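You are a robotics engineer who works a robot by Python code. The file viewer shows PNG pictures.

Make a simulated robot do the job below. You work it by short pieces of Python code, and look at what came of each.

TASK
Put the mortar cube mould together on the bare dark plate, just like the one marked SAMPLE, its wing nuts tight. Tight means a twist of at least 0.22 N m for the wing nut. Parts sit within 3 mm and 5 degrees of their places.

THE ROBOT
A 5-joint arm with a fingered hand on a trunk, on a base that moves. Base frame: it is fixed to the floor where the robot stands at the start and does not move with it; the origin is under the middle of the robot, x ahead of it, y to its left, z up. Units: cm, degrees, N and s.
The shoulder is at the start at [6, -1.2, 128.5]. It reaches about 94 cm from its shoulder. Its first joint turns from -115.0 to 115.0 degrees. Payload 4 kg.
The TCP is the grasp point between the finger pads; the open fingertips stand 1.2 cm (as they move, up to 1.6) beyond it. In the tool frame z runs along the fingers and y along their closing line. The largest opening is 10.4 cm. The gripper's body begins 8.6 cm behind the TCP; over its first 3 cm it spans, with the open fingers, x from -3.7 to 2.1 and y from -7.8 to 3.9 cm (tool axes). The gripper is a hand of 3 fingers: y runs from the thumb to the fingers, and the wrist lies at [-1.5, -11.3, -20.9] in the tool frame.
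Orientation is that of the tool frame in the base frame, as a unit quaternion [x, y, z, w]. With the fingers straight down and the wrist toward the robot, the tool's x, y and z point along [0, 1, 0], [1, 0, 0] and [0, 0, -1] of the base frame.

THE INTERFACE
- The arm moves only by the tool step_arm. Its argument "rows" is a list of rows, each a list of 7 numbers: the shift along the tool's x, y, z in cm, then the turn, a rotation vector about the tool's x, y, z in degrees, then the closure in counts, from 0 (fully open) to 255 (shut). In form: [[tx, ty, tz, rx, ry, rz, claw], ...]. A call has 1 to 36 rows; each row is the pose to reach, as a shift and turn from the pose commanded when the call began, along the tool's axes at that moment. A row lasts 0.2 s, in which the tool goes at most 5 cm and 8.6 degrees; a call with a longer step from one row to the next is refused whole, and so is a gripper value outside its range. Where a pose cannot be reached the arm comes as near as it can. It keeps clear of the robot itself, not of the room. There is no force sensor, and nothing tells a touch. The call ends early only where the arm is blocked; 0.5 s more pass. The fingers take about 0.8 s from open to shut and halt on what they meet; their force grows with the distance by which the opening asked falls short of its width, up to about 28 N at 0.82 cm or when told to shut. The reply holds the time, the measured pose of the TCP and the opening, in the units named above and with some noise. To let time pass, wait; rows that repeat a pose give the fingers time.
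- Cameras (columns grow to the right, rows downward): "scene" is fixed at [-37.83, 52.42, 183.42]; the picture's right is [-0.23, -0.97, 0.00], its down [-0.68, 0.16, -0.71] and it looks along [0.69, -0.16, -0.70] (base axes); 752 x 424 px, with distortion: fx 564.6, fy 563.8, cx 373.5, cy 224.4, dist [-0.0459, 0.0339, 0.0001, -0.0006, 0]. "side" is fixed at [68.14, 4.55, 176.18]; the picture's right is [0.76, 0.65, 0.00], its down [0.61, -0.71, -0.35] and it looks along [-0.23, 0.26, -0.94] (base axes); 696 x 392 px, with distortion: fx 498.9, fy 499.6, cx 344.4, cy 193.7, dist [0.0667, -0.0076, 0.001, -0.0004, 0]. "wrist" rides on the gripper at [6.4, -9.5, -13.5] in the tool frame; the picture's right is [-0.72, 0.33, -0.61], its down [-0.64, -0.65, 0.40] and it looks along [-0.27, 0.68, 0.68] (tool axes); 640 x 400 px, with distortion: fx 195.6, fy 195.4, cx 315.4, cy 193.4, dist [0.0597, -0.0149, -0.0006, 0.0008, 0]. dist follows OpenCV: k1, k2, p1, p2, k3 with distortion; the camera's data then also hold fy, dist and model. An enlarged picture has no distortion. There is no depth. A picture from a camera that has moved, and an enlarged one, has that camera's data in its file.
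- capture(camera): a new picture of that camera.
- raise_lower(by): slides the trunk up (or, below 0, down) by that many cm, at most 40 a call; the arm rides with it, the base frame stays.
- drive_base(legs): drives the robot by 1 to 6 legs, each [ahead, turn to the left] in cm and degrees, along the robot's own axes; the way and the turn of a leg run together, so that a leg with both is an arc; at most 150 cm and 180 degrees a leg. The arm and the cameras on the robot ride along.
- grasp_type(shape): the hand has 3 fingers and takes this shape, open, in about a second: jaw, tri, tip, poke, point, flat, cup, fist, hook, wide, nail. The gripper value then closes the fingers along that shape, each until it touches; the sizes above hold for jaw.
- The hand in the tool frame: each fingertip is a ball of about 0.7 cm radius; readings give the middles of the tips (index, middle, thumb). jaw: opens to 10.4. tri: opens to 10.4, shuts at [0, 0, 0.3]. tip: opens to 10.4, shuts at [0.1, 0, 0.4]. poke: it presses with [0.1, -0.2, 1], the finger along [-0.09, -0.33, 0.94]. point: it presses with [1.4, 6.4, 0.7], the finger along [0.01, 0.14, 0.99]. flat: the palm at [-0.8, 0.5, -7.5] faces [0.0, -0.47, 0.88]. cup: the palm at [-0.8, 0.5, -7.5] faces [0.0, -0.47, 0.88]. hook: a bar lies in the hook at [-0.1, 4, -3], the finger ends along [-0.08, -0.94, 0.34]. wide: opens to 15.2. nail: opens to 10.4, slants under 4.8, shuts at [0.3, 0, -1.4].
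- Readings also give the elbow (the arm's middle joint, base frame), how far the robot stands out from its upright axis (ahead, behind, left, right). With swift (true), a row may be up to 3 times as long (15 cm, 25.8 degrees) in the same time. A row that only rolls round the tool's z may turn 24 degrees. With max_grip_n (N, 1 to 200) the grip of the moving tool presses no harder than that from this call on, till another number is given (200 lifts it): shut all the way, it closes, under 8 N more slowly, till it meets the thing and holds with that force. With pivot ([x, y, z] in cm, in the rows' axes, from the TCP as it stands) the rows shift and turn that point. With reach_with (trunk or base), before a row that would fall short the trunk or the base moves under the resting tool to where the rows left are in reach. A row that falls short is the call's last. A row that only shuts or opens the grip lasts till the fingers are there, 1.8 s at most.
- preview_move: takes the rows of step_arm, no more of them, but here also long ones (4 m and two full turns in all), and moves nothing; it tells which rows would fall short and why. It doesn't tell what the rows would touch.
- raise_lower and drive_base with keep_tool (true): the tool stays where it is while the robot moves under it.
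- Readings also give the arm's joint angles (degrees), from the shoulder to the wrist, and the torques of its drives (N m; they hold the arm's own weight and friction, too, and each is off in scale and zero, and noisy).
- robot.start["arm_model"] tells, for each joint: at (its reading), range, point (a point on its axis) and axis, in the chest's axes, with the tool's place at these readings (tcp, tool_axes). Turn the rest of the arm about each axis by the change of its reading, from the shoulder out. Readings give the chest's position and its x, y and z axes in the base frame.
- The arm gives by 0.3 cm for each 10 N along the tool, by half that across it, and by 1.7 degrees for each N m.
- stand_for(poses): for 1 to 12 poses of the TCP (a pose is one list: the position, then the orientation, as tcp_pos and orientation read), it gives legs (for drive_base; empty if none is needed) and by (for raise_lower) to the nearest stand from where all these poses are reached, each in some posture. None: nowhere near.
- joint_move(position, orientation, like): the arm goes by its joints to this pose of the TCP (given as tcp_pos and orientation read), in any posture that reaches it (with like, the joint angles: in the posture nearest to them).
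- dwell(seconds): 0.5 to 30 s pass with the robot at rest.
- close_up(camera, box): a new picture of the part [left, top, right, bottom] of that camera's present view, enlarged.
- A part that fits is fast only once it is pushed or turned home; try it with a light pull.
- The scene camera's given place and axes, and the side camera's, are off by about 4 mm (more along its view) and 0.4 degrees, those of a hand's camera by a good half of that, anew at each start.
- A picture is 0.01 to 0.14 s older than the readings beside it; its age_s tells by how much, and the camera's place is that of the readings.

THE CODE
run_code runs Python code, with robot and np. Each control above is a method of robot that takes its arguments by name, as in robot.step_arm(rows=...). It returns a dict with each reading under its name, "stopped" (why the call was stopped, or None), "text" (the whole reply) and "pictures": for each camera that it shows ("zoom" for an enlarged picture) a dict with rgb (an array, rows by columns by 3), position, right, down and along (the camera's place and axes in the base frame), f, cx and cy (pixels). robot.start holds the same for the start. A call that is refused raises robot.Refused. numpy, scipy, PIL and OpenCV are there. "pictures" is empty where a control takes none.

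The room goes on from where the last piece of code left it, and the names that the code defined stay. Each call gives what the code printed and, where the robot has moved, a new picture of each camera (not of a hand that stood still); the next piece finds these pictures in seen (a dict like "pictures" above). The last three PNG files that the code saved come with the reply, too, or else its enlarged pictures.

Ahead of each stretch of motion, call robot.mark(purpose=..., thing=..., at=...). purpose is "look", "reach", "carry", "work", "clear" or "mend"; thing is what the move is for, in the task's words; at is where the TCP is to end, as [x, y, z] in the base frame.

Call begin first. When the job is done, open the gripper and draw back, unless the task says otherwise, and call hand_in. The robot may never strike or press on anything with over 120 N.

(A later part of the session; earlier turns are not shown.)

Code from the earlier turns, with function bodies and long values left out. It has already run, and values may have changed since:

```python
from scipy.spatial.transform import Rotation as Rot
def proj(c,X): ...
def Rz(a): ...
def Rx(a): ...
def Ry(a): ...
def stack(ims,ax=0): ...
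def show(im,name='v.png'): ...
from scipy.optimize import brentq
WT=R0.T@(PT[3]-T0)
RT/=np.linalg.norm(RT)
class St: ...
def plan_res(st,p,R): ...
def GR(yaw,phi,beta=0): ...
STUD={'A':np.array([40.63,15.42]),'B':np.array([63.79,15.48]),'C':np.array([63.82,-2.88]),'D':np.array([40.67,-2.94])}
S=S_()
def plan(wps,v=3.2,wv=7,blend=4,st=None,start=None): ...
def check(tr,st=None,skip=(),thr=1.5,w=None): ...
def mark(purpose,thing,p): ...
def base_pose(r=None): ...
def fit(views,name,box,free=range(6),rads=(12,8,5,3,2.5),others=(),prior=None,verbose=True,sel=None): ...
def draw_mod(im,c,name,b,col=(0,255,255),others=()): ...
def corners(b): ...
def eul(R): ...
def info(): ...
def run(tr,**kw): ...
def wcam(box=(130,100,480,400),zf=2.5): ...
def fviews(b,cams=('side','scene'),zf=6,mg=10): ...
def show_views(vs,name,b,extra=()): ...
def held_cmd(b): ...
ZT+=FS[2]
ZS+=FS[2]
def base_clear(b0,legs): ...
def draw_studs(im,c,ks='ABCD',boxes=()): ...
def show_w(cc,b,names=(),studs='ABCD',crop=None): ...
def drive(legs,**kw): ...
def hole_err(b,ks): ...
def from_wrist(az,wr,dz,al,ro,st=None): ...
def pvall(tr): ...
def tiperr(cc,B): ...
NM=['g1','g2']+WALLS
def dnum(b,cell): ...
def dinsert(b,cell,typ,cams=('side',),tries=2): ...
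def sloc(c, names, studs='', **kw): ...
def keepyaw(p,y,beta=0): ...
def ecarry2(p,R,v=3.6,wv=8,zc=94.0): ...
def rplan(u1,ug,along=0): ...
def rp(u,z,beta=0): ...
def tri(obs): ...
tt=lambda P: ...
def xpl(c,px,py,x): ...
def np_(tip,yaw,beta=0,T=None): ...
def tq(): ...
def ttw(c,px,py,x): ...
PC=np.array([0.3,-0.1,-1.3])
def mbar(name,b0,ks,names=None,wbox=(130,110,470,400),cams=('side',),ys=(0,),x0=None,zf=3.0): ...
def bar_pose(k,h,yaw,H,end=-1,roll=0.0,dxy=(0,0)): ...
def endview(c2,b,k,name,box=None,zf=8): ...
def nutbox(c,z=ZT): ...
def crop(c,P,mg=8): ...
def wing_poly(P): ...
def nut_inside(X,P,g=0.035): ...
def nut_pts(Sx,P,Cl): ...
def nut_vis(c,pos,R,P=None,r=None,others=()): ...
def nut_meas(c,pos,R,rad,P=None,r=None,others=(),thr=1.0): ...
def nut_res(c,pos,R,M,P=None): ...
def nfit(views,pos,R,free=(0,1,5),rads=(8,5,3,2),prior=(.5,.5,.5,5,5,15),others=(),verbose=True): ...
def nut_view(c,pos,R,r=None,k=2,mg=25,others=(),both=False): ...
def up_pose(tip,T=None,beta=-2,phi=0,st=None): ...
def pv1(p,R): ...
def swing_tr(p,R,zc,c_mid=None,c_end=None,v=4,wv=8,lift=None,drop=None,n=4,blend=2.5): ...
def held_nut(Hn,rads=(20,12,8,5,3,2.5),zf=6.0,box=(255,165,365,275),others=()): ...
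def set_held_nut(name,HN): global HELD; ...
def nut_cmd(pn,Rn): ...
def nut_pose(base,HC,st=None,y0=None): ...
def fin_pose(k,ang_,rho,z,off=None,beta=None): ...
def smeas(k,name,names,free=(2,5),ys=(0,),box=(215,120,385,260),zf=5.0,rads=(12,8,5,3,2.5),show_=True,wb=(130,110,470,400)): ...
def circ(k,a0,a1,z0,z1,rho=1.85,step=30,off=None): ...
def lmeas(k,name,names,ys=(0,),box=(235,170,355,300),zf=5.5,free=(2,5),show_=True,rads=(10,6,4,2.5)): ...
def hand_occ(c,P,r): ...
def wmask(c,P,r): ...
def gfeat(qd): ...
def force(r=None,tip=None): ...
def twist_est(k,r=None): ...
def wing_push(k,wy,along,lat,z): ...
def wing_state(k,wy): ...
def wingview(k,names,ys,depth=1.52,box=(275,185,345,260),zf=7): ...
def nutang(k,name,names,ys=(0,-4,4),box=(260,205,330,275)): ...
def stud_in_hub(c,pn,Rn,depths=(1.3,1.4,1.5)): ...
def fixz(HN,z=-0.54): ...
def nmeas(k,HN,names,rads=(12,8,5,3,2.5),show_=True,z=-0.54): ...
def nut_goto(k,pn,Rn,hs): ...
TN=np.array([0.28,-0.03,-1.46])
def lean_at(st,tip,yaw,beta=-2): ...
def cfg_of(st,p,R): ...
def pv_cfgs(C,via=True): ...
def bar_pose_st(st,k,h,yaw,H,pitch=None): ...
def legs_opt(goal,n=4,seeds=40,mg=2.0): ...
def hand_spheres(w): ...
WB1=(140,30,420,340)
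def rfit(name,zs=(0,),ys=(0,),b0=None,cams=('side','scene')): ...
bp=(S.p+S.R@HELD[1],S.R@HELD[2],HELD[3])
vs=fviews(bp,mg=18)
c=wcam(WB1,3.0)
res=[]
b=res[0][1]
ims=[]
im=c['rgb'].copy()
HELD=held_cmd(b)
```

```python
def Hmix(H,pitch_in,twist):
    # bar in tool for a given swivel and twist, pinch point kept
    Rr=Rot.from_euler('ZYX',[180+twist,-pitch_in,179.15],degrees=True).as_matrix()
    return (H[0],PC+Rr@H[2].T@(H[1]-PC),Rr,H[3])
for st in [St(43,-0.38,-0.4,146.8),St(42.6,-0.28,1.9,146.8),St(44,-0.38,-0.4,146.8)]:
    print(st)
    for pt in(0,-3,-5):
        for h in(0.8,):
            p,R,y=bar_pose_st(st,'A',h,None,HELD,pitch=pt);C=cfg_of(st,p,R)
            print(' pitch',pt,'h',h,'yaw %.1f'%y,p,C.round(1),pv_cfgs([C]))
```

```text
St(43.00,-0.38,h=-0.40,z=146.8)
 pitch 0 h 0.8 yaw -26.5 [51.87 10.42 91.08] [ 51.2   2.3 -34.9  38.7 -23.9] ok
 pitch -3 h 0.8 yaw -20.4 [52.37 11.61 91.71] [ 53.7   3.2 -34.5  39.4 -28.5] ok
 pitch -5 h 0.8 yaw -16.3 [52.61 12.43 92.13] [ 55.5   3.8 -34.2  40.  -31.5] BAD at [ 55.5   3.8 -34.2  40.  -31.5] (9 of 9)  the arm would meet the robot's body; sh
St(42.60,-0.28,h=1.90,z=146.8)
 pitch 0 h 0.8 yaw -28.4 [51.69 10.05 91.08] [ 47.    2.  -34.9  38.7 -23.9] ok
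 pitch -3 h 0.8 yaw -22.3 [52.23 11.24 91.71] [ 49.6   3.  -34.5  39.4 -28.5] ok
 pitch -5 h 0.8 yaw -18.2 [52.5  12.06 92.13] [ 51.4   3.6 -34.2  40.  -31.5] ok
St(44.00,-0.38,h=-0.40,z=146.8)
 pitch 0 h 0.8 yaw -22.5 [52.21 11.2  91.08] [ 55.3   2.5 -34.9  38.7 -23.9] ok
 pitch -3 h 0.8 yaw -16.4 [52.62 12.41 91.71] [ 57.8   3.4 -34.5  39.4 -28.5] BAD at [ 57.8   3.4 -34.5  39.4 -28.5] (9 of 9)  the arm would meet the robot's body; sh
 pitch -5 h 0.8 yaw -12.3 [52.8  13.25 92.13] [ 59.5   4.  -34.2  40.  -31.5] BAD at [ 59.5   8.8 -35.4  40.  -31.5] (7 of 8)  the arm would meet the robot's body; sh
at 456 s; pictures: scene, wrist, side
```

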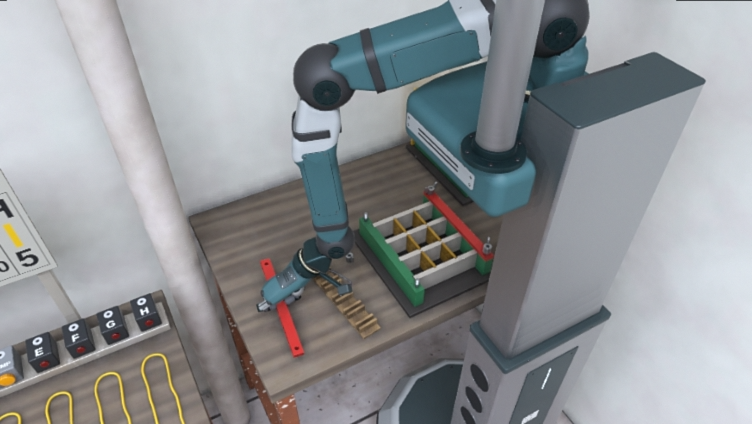

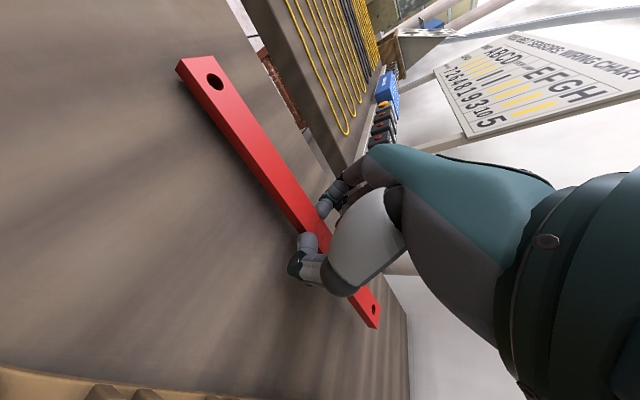

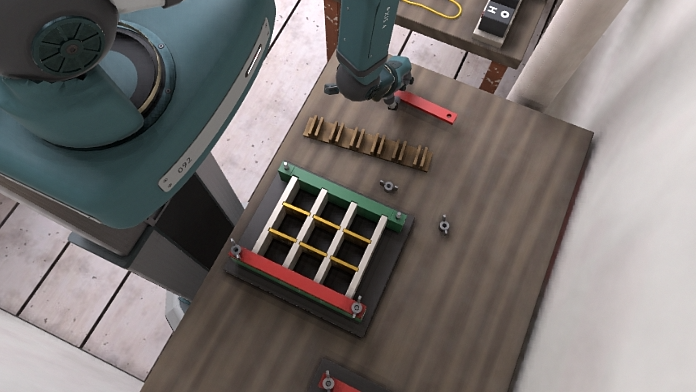

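```python
def bar_state(k,h,yaw,pitch,H,roll=0):
    M=Rz(yaw)@Ry(pitch)@Rx(roll);pv=np.array([-11.58,0,-H[3][2]/2]);return np.array([*STUD[k],ZS+h])-M@pv,M
def pinch_pose(st,h,yaw,pitch,tw,H,beta=-2,dxy=(0,0,0)):
    cw,M=bar_state('A',h,yaw,pitch,H);P=cw+M@(H[2].T@(PC-H[1]))+dxy
    f=lambda ph:(lambda R:(P-R@PC,R))(GR(yaw+90-tw,ph,beta));ph=brentq(lambda ph:plan_res(st,*f(ph)),-60,60);return(*f(ph),ph)
st=St(43,-0.27,1.9,146.8)
C=[]
for h,yaw,pt,tw in[(0.8,-22.5,-2,-6.4),(-1,-22.5,-2,-6.4),(-1.8,-18,-4.5,-6.4),(-2.25,-13,-6.5,-5),(-2.25,-6,-6.5,-2.5),(-2.25,0,-6.5,0),(-2.3,0,-3,0),(-2.4,0,0,0)]:
    p,R,ph=pinch_pose(st,h,yaw,pt,tw,HELD);C.append(cfg_of(st,p,R));print(h,yaw,pt,tw,p,'phi %.1f swivel %.1f'%(ph,ph+pt),C[-1].round(1),pv_cfgs(C))
tr=[(S.p+[0,0,z],S.R,S.c) for z in(0.6,1.5,2.8,4.4,6.2,8,9.3,10)]
check(tr);print(pvall(tr))
print(base_clear(base_pose(),[(7.4,2.3)]))
```

```text
0.8 -22.5 -2 -6.4 [52.26 11.24 91.52] phi 18.1 swivel 16.1 [ 50.4   1.7 -35.3  42.5 -27.4] ok
-1 -22.5 -2 -6.4 [52.26 11.24 89.72] phi 18.1 swivel 16.1 [ 50.4   1.7 -37.1  42.5 -27.4] ok
-1.8 -18 -4.5 -6.4 [52.56 12.15 89.45] phi 20.6 swivel 16.1 [ 52.4   2.2 -37.6  43.4 -30.7] ok
-2.25 -13 -6.5 -5 [52.79 13.17 89.42] phi 22.3 swivel 15.8 [ 54.3   2.9 -37.9  44.2 -33. ] ok
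-2.25 -6 -6.5 -2.5 [53.05 14.59 89.45] phi 24.5 swivel 18.0 [ 56.7   3.9 -38.1  45.2 -35.8] ok
-2.25 0 -6.5 0 [53.12 15.82 89.47] phi 26.1 swivel 19.6 [ 58.8   4.7 -38.3  45.9 -37.7] ok
-2.3 0 -3 0 [53.24 15.82 88.73] phi 26.3 swivel 23.3 [ 58.6   4.7 -39.1  46.  -38. ] ok
-2.4 0 0 0 [53.3  15.82 88.03] phi 26.5 swivel 26.5 [ 58.5   4.7 -39.8  46.1 -38.2] ok
8 rows q [-68.  80.  90. -50. -29.] [-68.  96. 107. -49. -29.] OK {'held-table': (1.16, 0)}
every row is in reach
(array([36.99, -0.47,  1.9 ]), np.float64(2.210382754896713), np.float64(1.4022640275494846))
at 456 s; pictures: scene, wrist, side
```

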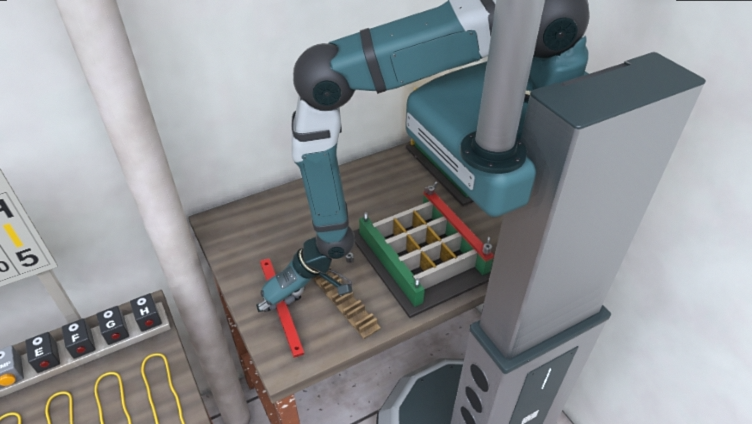

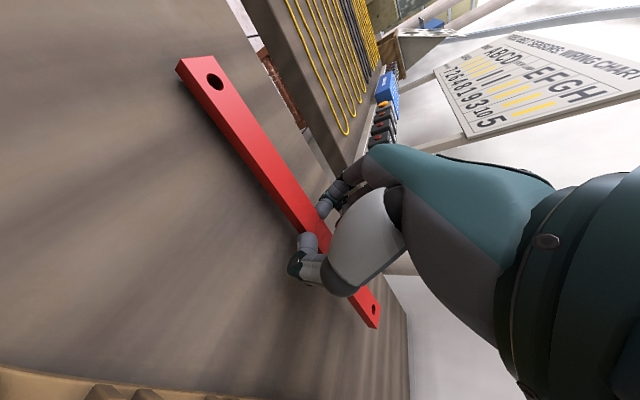

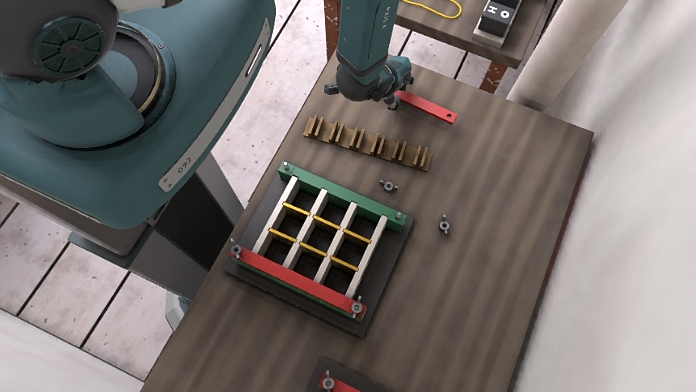

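```python
mark('carry','red bar',[52.3,11.2,92.2])
tr=[(S.p+[0,0,z],S.R,S.c) for z in(0.6,1.5,2.8,4.4,6.2,7.8,8.8,9.2)]
run(tr);info()
bp=(S.p+S.R@HELD[1],S.R@HELD[2],HELD[3])
c=wcam(WB1,3.0);vs=fviews(bp,mg=18)
b=fit(vs+[(c,c['r'])],'r1',bp,rads=(25,18,12,8,5,3,2.5));print(b[0],eul(b[1]));tiperr(c,b);H1=held_cmd(b);print(H1[1],eul(H1[2]))
im=c['rgb'].copy();draw_mod(im,c,'r1',b);show(im,'b.png')
```

```text
t 457.9 St(35.60,-0.31,h=-0.39,z=146.8) p [54.04 42.66 92.58] meas-cmd [-0.   -0.11  0.03] [-0.02 -0.02  0.23] w 1.48 q [-67.7  81.6 105.6 -50.  -29.1] tq [ -0.22 -13.96  -1.98  -1.2    0.11] tips [ 0.23  1.46 -1.34 -0.86 -0.25 -5.94  0.14 -1.76 -1.39]
 fit r1 [-0.05  0.01  0.07 -1.14 -1.27  2.25] sd [0.01 0.   0.01 0.23 0.04 0.03] n [125, 154, 85] med 0.22 inl 347
[53.4  42.5  93.44] [-4.   -5.83  2.25]
  index [-0.17  1.51  0.36] thumb [ 0.13 -1.7   0.43]
[ 0.31 -0.13 -1.03] [-176.12  -13.42  178.94]
at 458 s; pictures: scene, wrist, side, b.png
```

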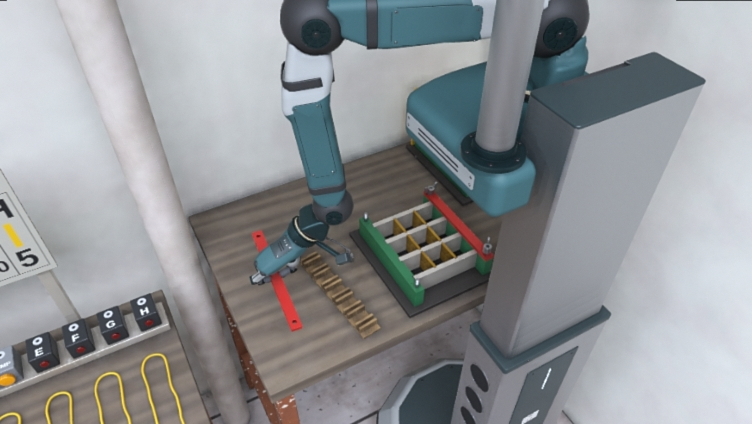

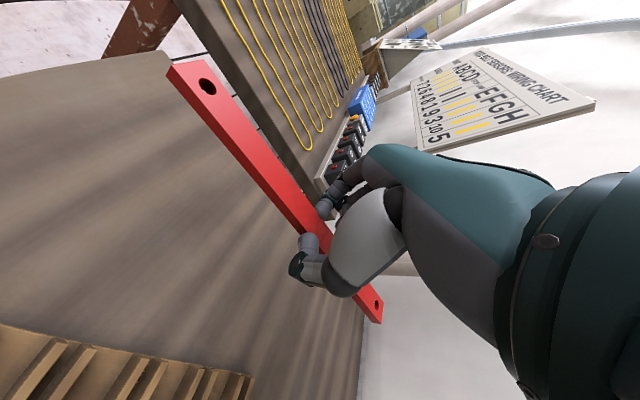

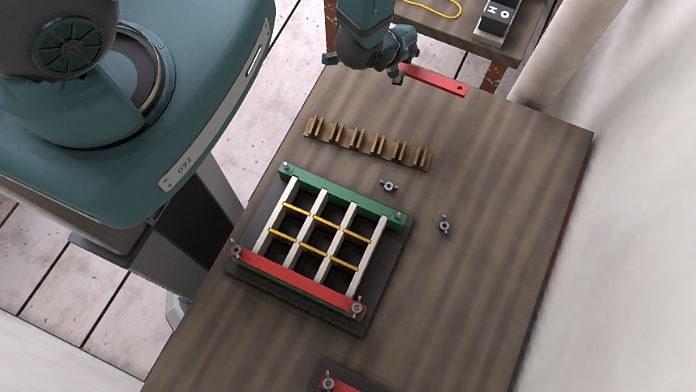

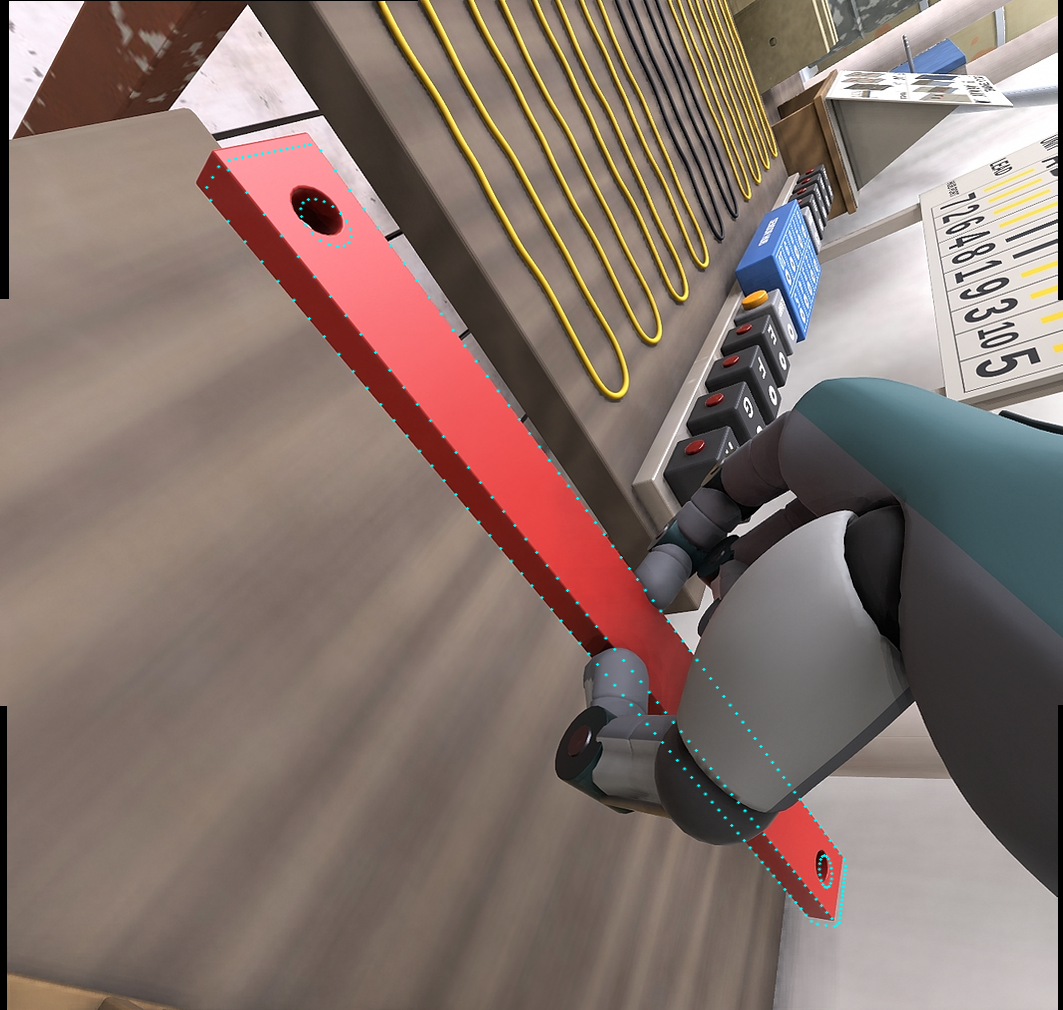

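```python
HELD=H1
drive([(7.4,2.3)]);info();print(base_clear(base_pose(),[(0.01,0)]))
bp=(S.p+S.R@HELD[1],S.R@HELD[2],HELD[3])
c=wcam(WB1,3.0);vs=fviews(bp,mg=18)
b=fit(vs+[(c,c['r'])],'r1',bp,rads=(25,18,12,8,5,3,2.5));print(b[0],eul(b[1]));tiperr(c,b);H1=held_cmd(b);print(H1[1],eul(H1[2]))
im=c['rgb'].copy();draw_mod(im,c,'r1',b);show(im,'b.png')
```

```text
base [36.88 -0.17  1.8 ]
 sync: meas-cmd [-0.17 -0.08  0.02] [-0.11 -0.05  0.04] planres 0.05
St(42.87,-0.01,h=1.88,z=146.9) planres 0.01
t 459.4 St(42.87,-0.01,h=1.88,z=146.9) p [59.53 43.62 92.64] meas-cmd [-0.17 -0.08  0.02] [-0.11 -0.05  0.04] w 1.49 q [-67.7  81.5 105.6 -50.  -29.1] tq [  0.07 -14.52  -1.58  -1.27   0.08] tips [ 0.31  1.5  -1.27 -0.86 -0.25 -5.94  0.07 -1.68 -1.39]
(array([36.89, -0.17,  1.8 ]), np.float64(2.341516926924392), np.float64(1.9349113846301442))
 fit r1 [ 0.04 -0.18  0.51  2.29 -3.05 -0.59] sd [0.01 0.01 0.01 0.82 0.1  0.14] n [27, 16, 17] med 0.27 inl 56
[58.94 43.25 94.01] [-2.38 -8.74  4.59]
  index [-0.42  1.86 -0.34] thumb [ 0.04 -1.29 -0.07]
[ 0.11 -0.29 -1.51] [-175.38  -10.4  -178.91]
at 459 s; pictures: scene, wrist, side, b.png
```

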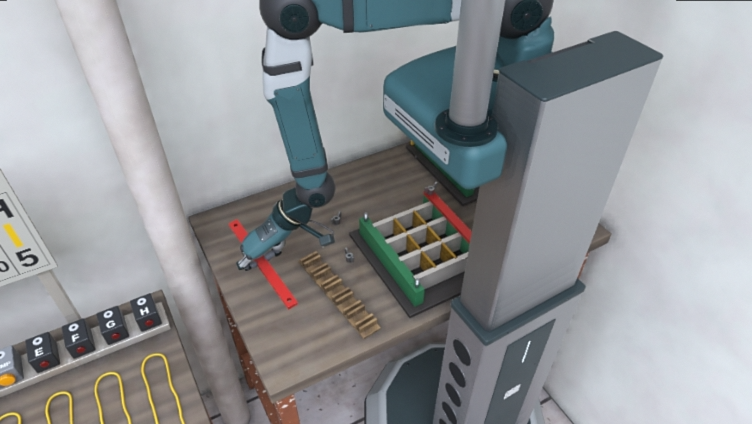

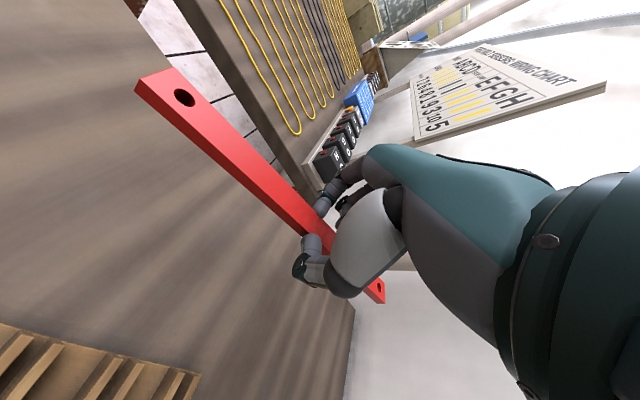

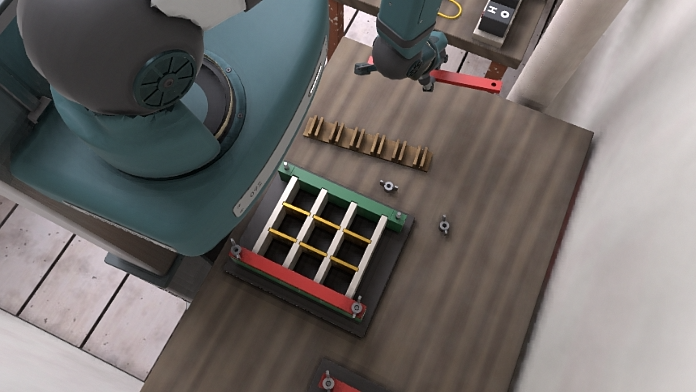

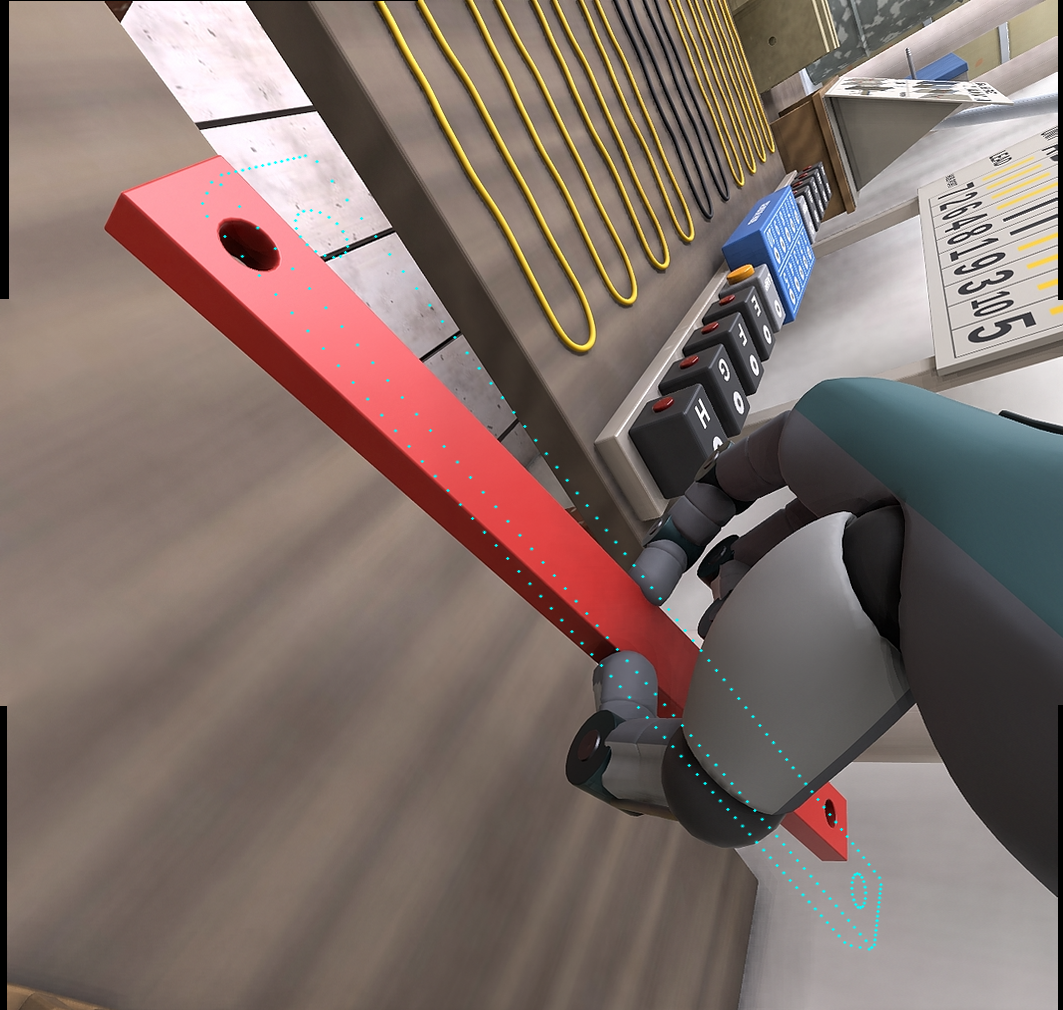

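```python
def mfit(bp,views,yws=(-6,0,6,12),pts=(-5,0,5),dzs=(0,),top=3):
    res=[]
    for dz in dzs:
      for yw in yws:
        for pt in pts:
            b0=(bp[0]+[0,0,dz],Rz(yw)@bp[1]@Ry(pt),bp[2])
            try: b=fit(views,'r1',b0,rads=(25,18,12,8,5,3,2.5),verbose=False)
            except Exception as e: continue
            res.append((fit.inl,b))
    res.sort(key=lambda x:-x[0])
    for n,b in res[:top]: print(n,b[0],eul(b[1]))
    return res[0][1]
vs=fviews(bp,mg=22)
b=mfit(bp,vs+[(c,c['r'])]);tiperr(c,b);H1=held_cmd(b);print(H1[1],eul(H1[2]))
im=c['rgb'].copy();draw_mod(im,c,'r1',b);show(im,'b.png');show_views(vs,'r1',b)
```

```text
306 [58.95 43.5  93.44] [ 7.3  -6.64 -3.26]
237 [58.8  43.51 93.53] [ 7.12 -5.97 -3.29]
235 [58.79 43.51 93.53] [ 7.11 -5.98 -3.27]
  index [-0.07  1.66  0.42] thumb [-0.14 -1.53  0.34]
[ 0.28 -0.07 -0.96] [174.9  -12.81 176.49]
at 459 s; pictures: b.png, v.png
```

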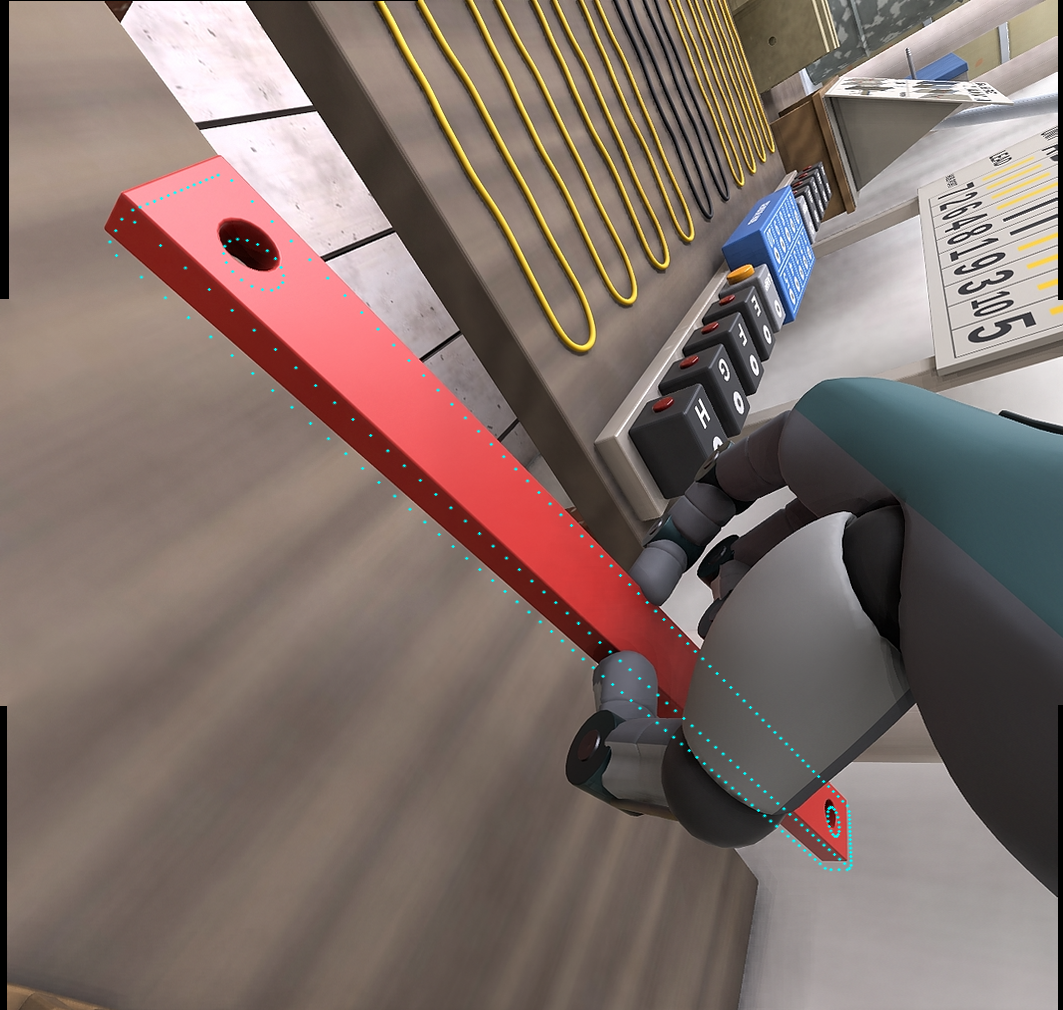

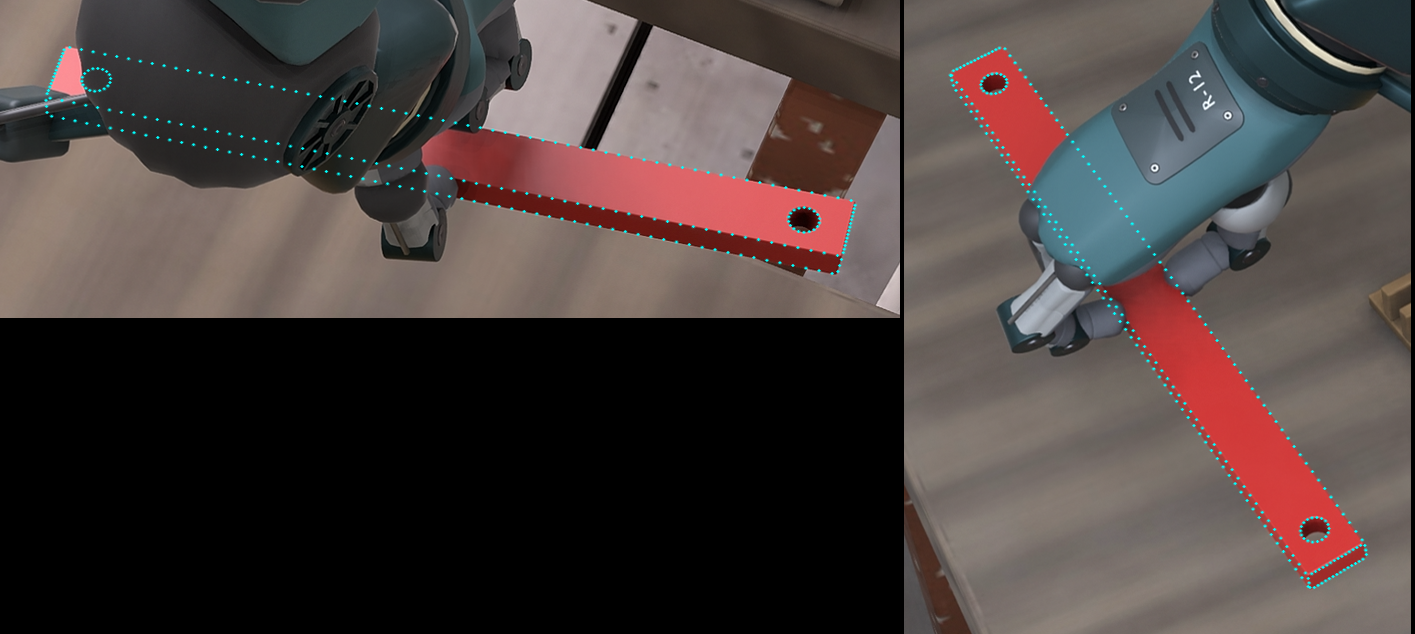

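```python
HELD=H1
for pt in(0,-3,-5):
    p,R,y=bar_pose_st(S.st,'A',1.3,None,HELD,pitch=pt);C=cfg_of(S.st,p,R);print(pt,y,p,C.round(1))
p,R,y=bar_pose_st(S.st,'A',1.3,None,HELD,pitch=-2.5)
c0=cfg_of(S.st,S.p,S.R);c1=cfg_of(S.st,p,R);print(c0,c1)
def cfg_path(W,v=2.6,wv=5,blend=4):
    wps=[]
    for x in W:
        pp,RR=from_wrist(*x);wps.append((pp,x[3],x[4],None))
    return plan(wps,v=v,wv=wv,blend=blend)
W=[]
for t,ta,dz in[(0.25,0.42,0.5),(0.5,0.78,0.8),(0.75,0.97,0.7),(1,1,0)]:
    x=c0+(c1-c0)*t;x[0]=c0[0]+(c1[0]-c0[0])*ta;x[2]+=dz;W.append(x)
tr=cfg_path(W);check(tr,thr=2.5);print(pvall(tr))
for pp,RR,_ in tr[::2]:
    bb=(pp+RR@HELD[1],RR@HELD[2],HELD[3]);print(pp.round(1),eul(bb[1]).round(1),'low %.1f'%corners(bb)[:,2].min(),cfg_of(S.st,pp,RR).round(0))
```

```text
0 -21.220381865694375 [52.26 11.36 91.55] [ 47.3   1.4 -35.5  43.2 -18.3]
-3 -15.7005720333789 [52.62 12.47 92.19] [ 49.9   2.1 -35.1  44.3 -22.4]
-5 -12.08561837225968 [52.79 13.21 92.61] [ 51.7   2.6 -34.9  45.1 -25. ]
[ 67.73  33.48 -34.37  42.89 -29.15] [ 49.5    2.03 -35.2   44.1  -21.69]
16 rows q [ -67.   82.  106. -104.  -29.] [-50. 109. 132. -51. -22.] OK {'held-studA': (1.28, 15)}
every row is in reach
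[59.6 43.  92.7] [ 6.8 -6.6 -3.2] low 91.5 [ 67.  33. -34.  43. -29.]
[60.5 38.9 92.8] [ 3.  -6.2 -2.8] low 91.7 [ 64.  29. -34.  43. -28.]
[61.2 34.1 93. ] [-1.6 -5.6 -2.4] low 92.0 [ 60.  25. -34.  43. -27.]
[61.  29.3 93.1] [-6.  -5.1 -1.9] low 92.3 [ 57.  21. -34.  43. -26.]
[60.  24.6 93.1] [-10.1  -4.5  -1.5] low 92.4 [ 53.  17. -34.  44. -25.]
[58.1 20.1 93. ] [-13.2  -3.8  -1. ] low 92.4 [ 51.  12. -34.  44. -24.]
[55.5 16.1 92.6] [-15.3  -3.2  -0.5] low 92.2 [ 50.   7. -35.  44. -23.]
[52.9 12.8 92.1] [-16.4  -2.6  -0.1] low 91.9 [ 50.   3. -35.  44. -22.]
at 459 s; pictures: scene, wrist, side
```

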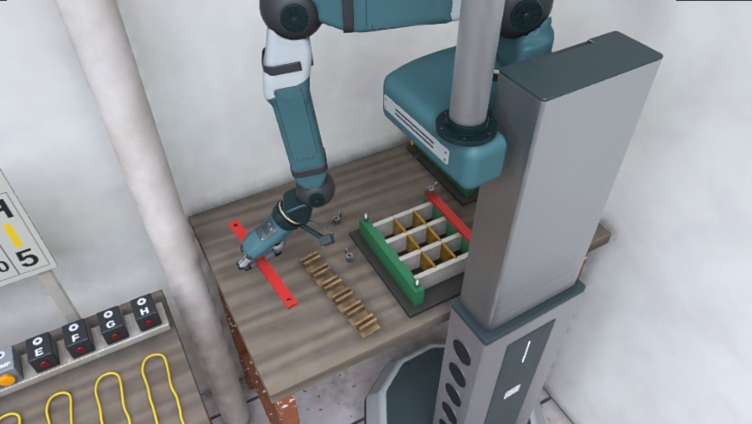

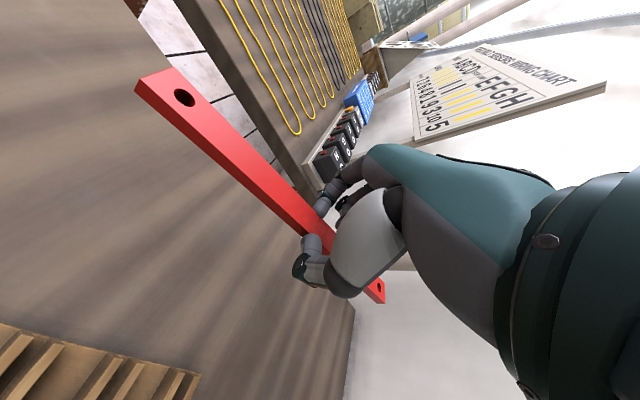

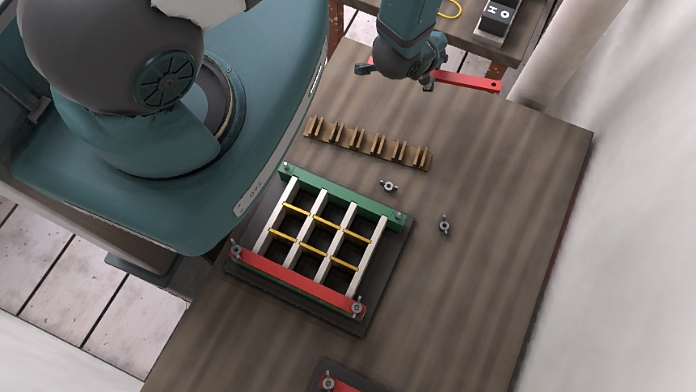

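```python
tr=cfg_path(W,v=2.2);print(len(tr),pvall(tr))
mark('carry','red bar',p)
run(tr);info()
bp=(S.p+S.R@HELD[1],S.R@HELD[2],HELD[3])
c=wcam(WB1,3.0);vs=fviews(bp,mg=22)
im=c['rgb'].copy();draw_mod(im,c,'r1',bp);draw_studs(im,c,'AB',[]);show(im,'b.png');show_views(vs,'r1',bp)
```

```text
18 every row is in reach
t 463.5 St(42.80,0.18,h=1.95,z=146.7) p [52.57 12.28 92.08] meas-cmd [-0.08 -0.06 -0.07] [-0.09  0.15  0.04] w 1.47 q [ -49.5  108.7  131.7 -104.4  -21.7] tq [-0.68 -7.47  6.54 -1.3   0.17] tips [ 0.31  1.5  -1.27 -0.86 -0.25 -5.94  0.07 -1.68 -1.39]
at 463 s; pictures: scene, wrist, side, b.png, v.png
```

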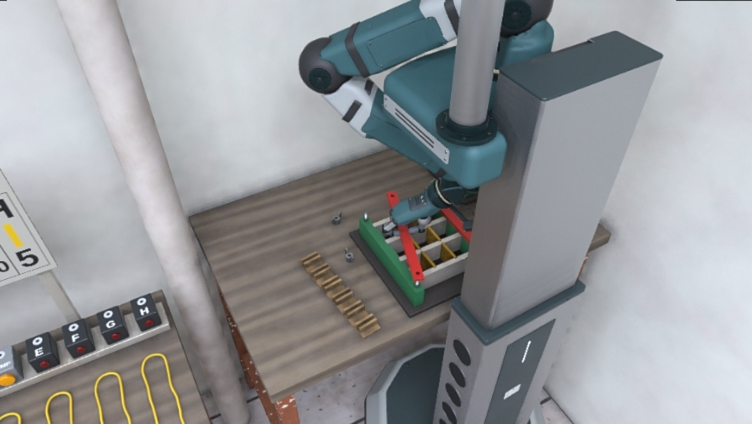

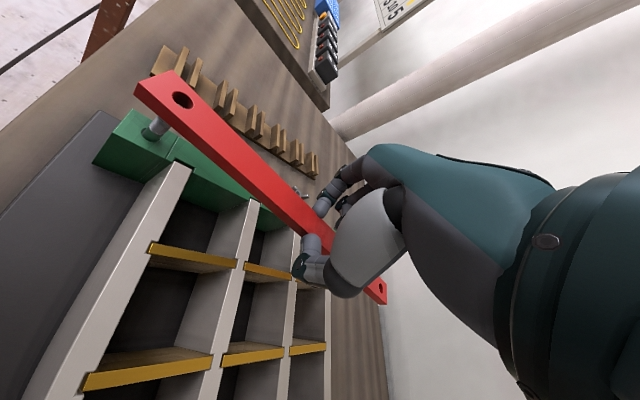

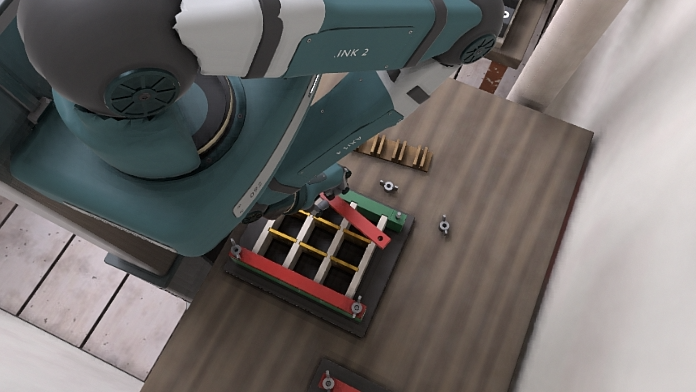

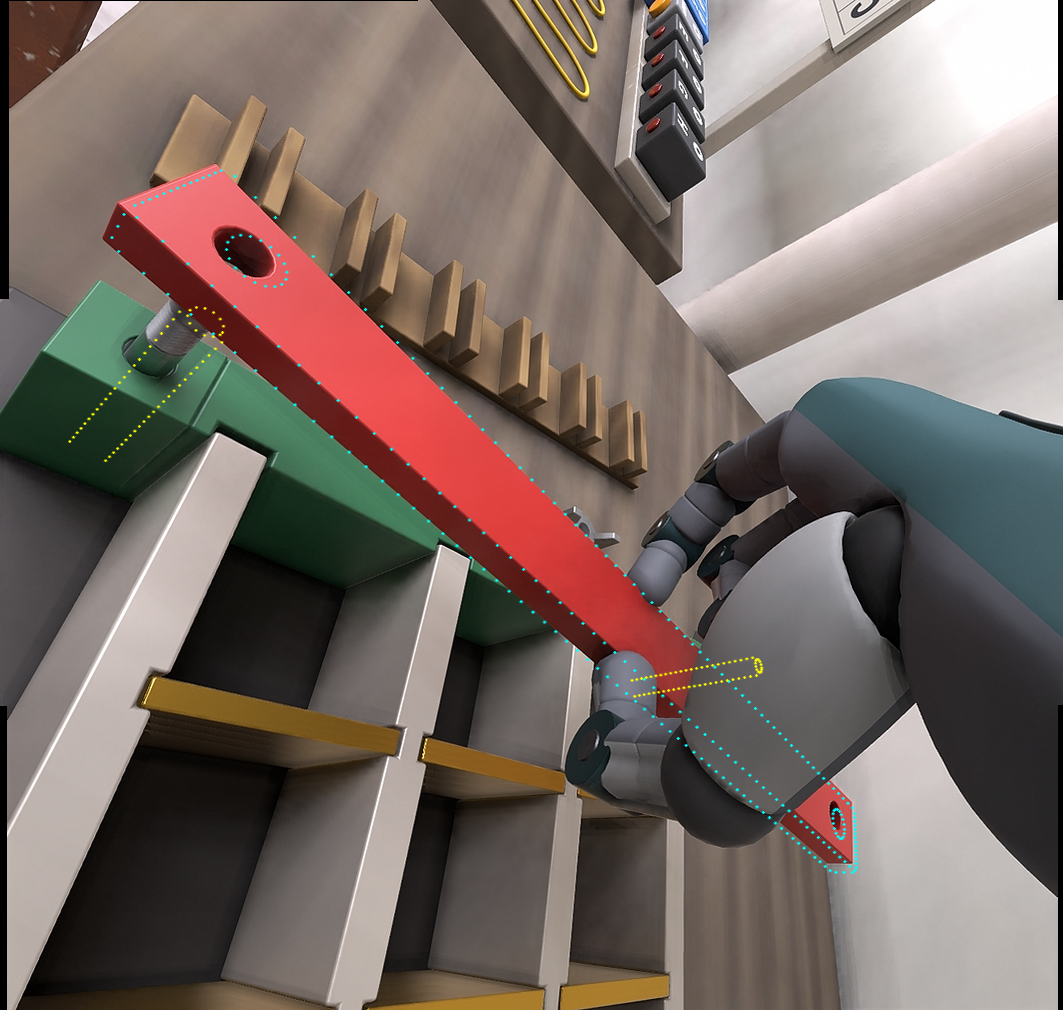

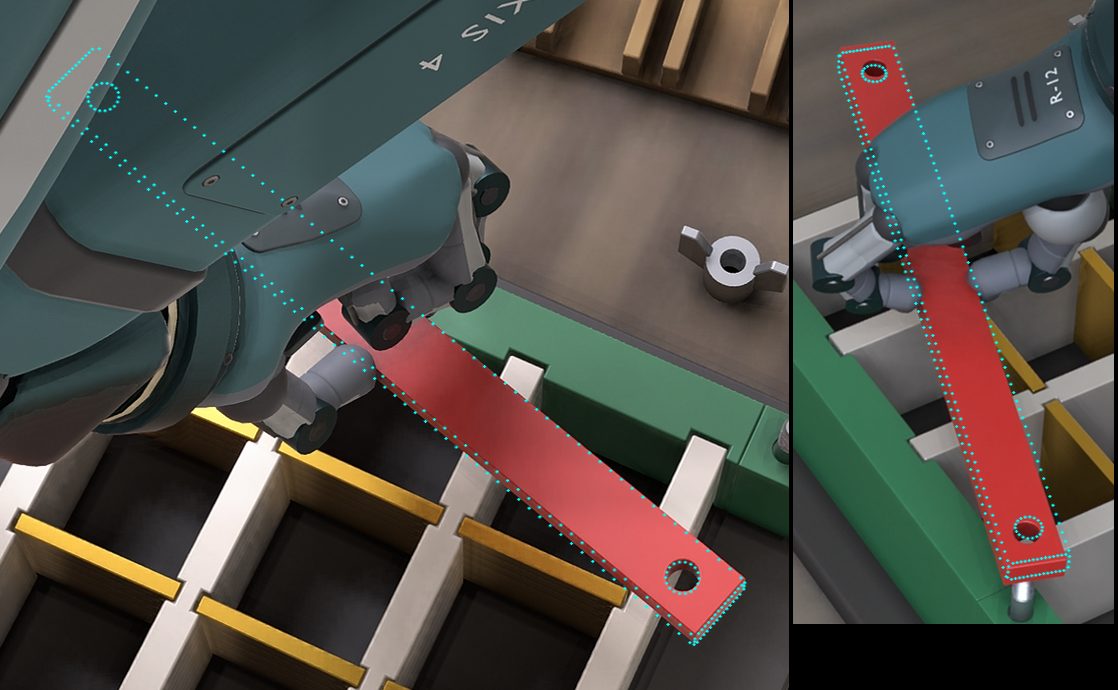

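```python
WB2=(100,50,420,380)
c2,vs,b=mbar('r1',bp,'AB',wbox=WB2,cams=('side','scene'))
show_w(c2,b,NM,'AB');print(c2['tp']-S.p, np.degrees(Rot.from_matrix(c2['tR']@S.R.T).as_rotvec()))
_,bf=rfit('r1',b0=b);hole_err(bf,'AB')
```

```text
sloc inl 318 drot 0.36 dpos 0.44 tcp-cmd [ 0.16 -0.14  0.01]
 joint [-0.   -0.   -0.    0.02 -0.    0.01 -0.   -0.03  0.02  0.03  0.02  0.06] [('part', 118, 0.1), ('part', 163, 0.2), ('part', 121, 0.2), ('g2', 78, 0.6), ('e1', 61, 0.5), ('m1', 94, 0.4), ('m2', 84, 0.1), ('e2', 36, 0.1), ('A', 25, 0.5)] inl 721 sd [0.   0.   0.01] in tool [ 0.46  0.01 -0.95]
  bar [52.07 12.36 92.88] [-16.77  -3.86   0.56]
   A [0.07 0.05] 0.98
   B [-0.98 -6.64] 2.54
  index [0.2  1.45 0.44] thumb [ 0.15 -1.74  0.4 ]
[ 0.16 -0.12 -0.  ] [-0.36 -0.18  0.16]
  rfit 269 [52.06 12.36 92.88] [-16.77  -3.92   0.34]
   A [0.06 0.05] 0.97
   B [-0.99 -6.64] 2.55
at 463 s; pictures: v.png
```

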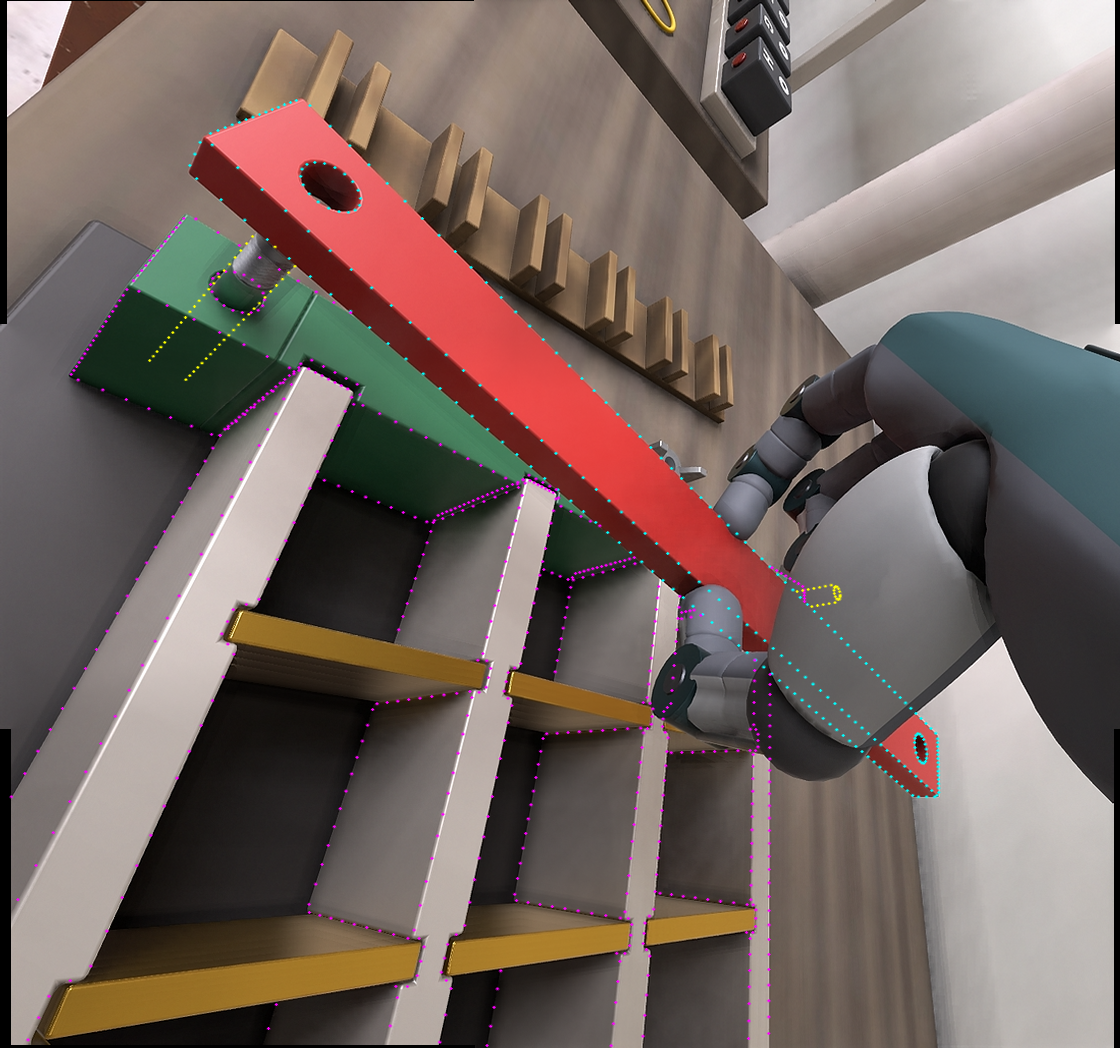

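```python
HELD=held_cmd(b)
y0=eul(b[1])[0]
tr=[]
for h in(0.6,0.35,0.22):
    p,R,a=bar_pose('A',h,y0-0.3,HELD,roll=0.3);tr.append((p,R,S.c));print(p,a)
print(pvall(tr));run(tr);info()
bp=(S.p+S.R@HELD[1],S.R@HELD[2],HELD[3])
c2,vs,b=mbar('r1',bp,'AB',wbox=WB2,cams=('side','scene'))
show(stack([endview(c2,b,'A','r1'),endview(vs[1][0],b,'A','r1')]))
```

```text
[52.48 12.17 91.73] -4.009790198385091
[52.48 12.17 91.48] -4.009790198385091
[52.48 12.17 91.35] -4.009790198385091
every row is in reach
t 464.6 St(42.80,0.17,h=1.95,z=146.7) p [52.48 12.17 91.35] meas-cmd [-0.   -0.07  0.06] [-0.02 -0.08  0.44] w 1.47 q [ -49.2  109.7  130.4 -104.1  -22. ] tq [-0.64 -8.19  5.86 -1.2   0.23] tips [ 0.31  1.5  -1.27 -0.86 -0.25 -5.94  0.07 -1.68 -1.39]
  sloc inl 307 drot 0.07 dpos 0.23 tcp-cmd [ 0.16 -0.22  0.07]
 joint [-0.   -0.   -0.    0.2  -0.07  0.02  0.   -0.03  0.01  0.04  0.02  0.04] [('part', 122, 0.1), ('part', 151, 0.2), ('part', 119, 0.2), ('g2', 65, 0.7), ('e1', 65, 0.4), ('m1', 97, 0.4), ('m2', 75, 0.2), ('e2', 27, 0.2), ('A', 17, 0.4)] inl 661 sd [0.   0.   0.01] in tool [ 0.46  0.01 -0.95]
  bar [51.98 12.17 92.21] [-16.95  -3.92   0.62]
   A [-0.01 -0.1 ] 0.30
   B [-1.08 -6.86] 1.88
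  index [0.2  1.45 0.44] thumb [ 0.15 -1.74  0.4 ]
at 465 s; pictures: scene, wrist, side, v.png
```

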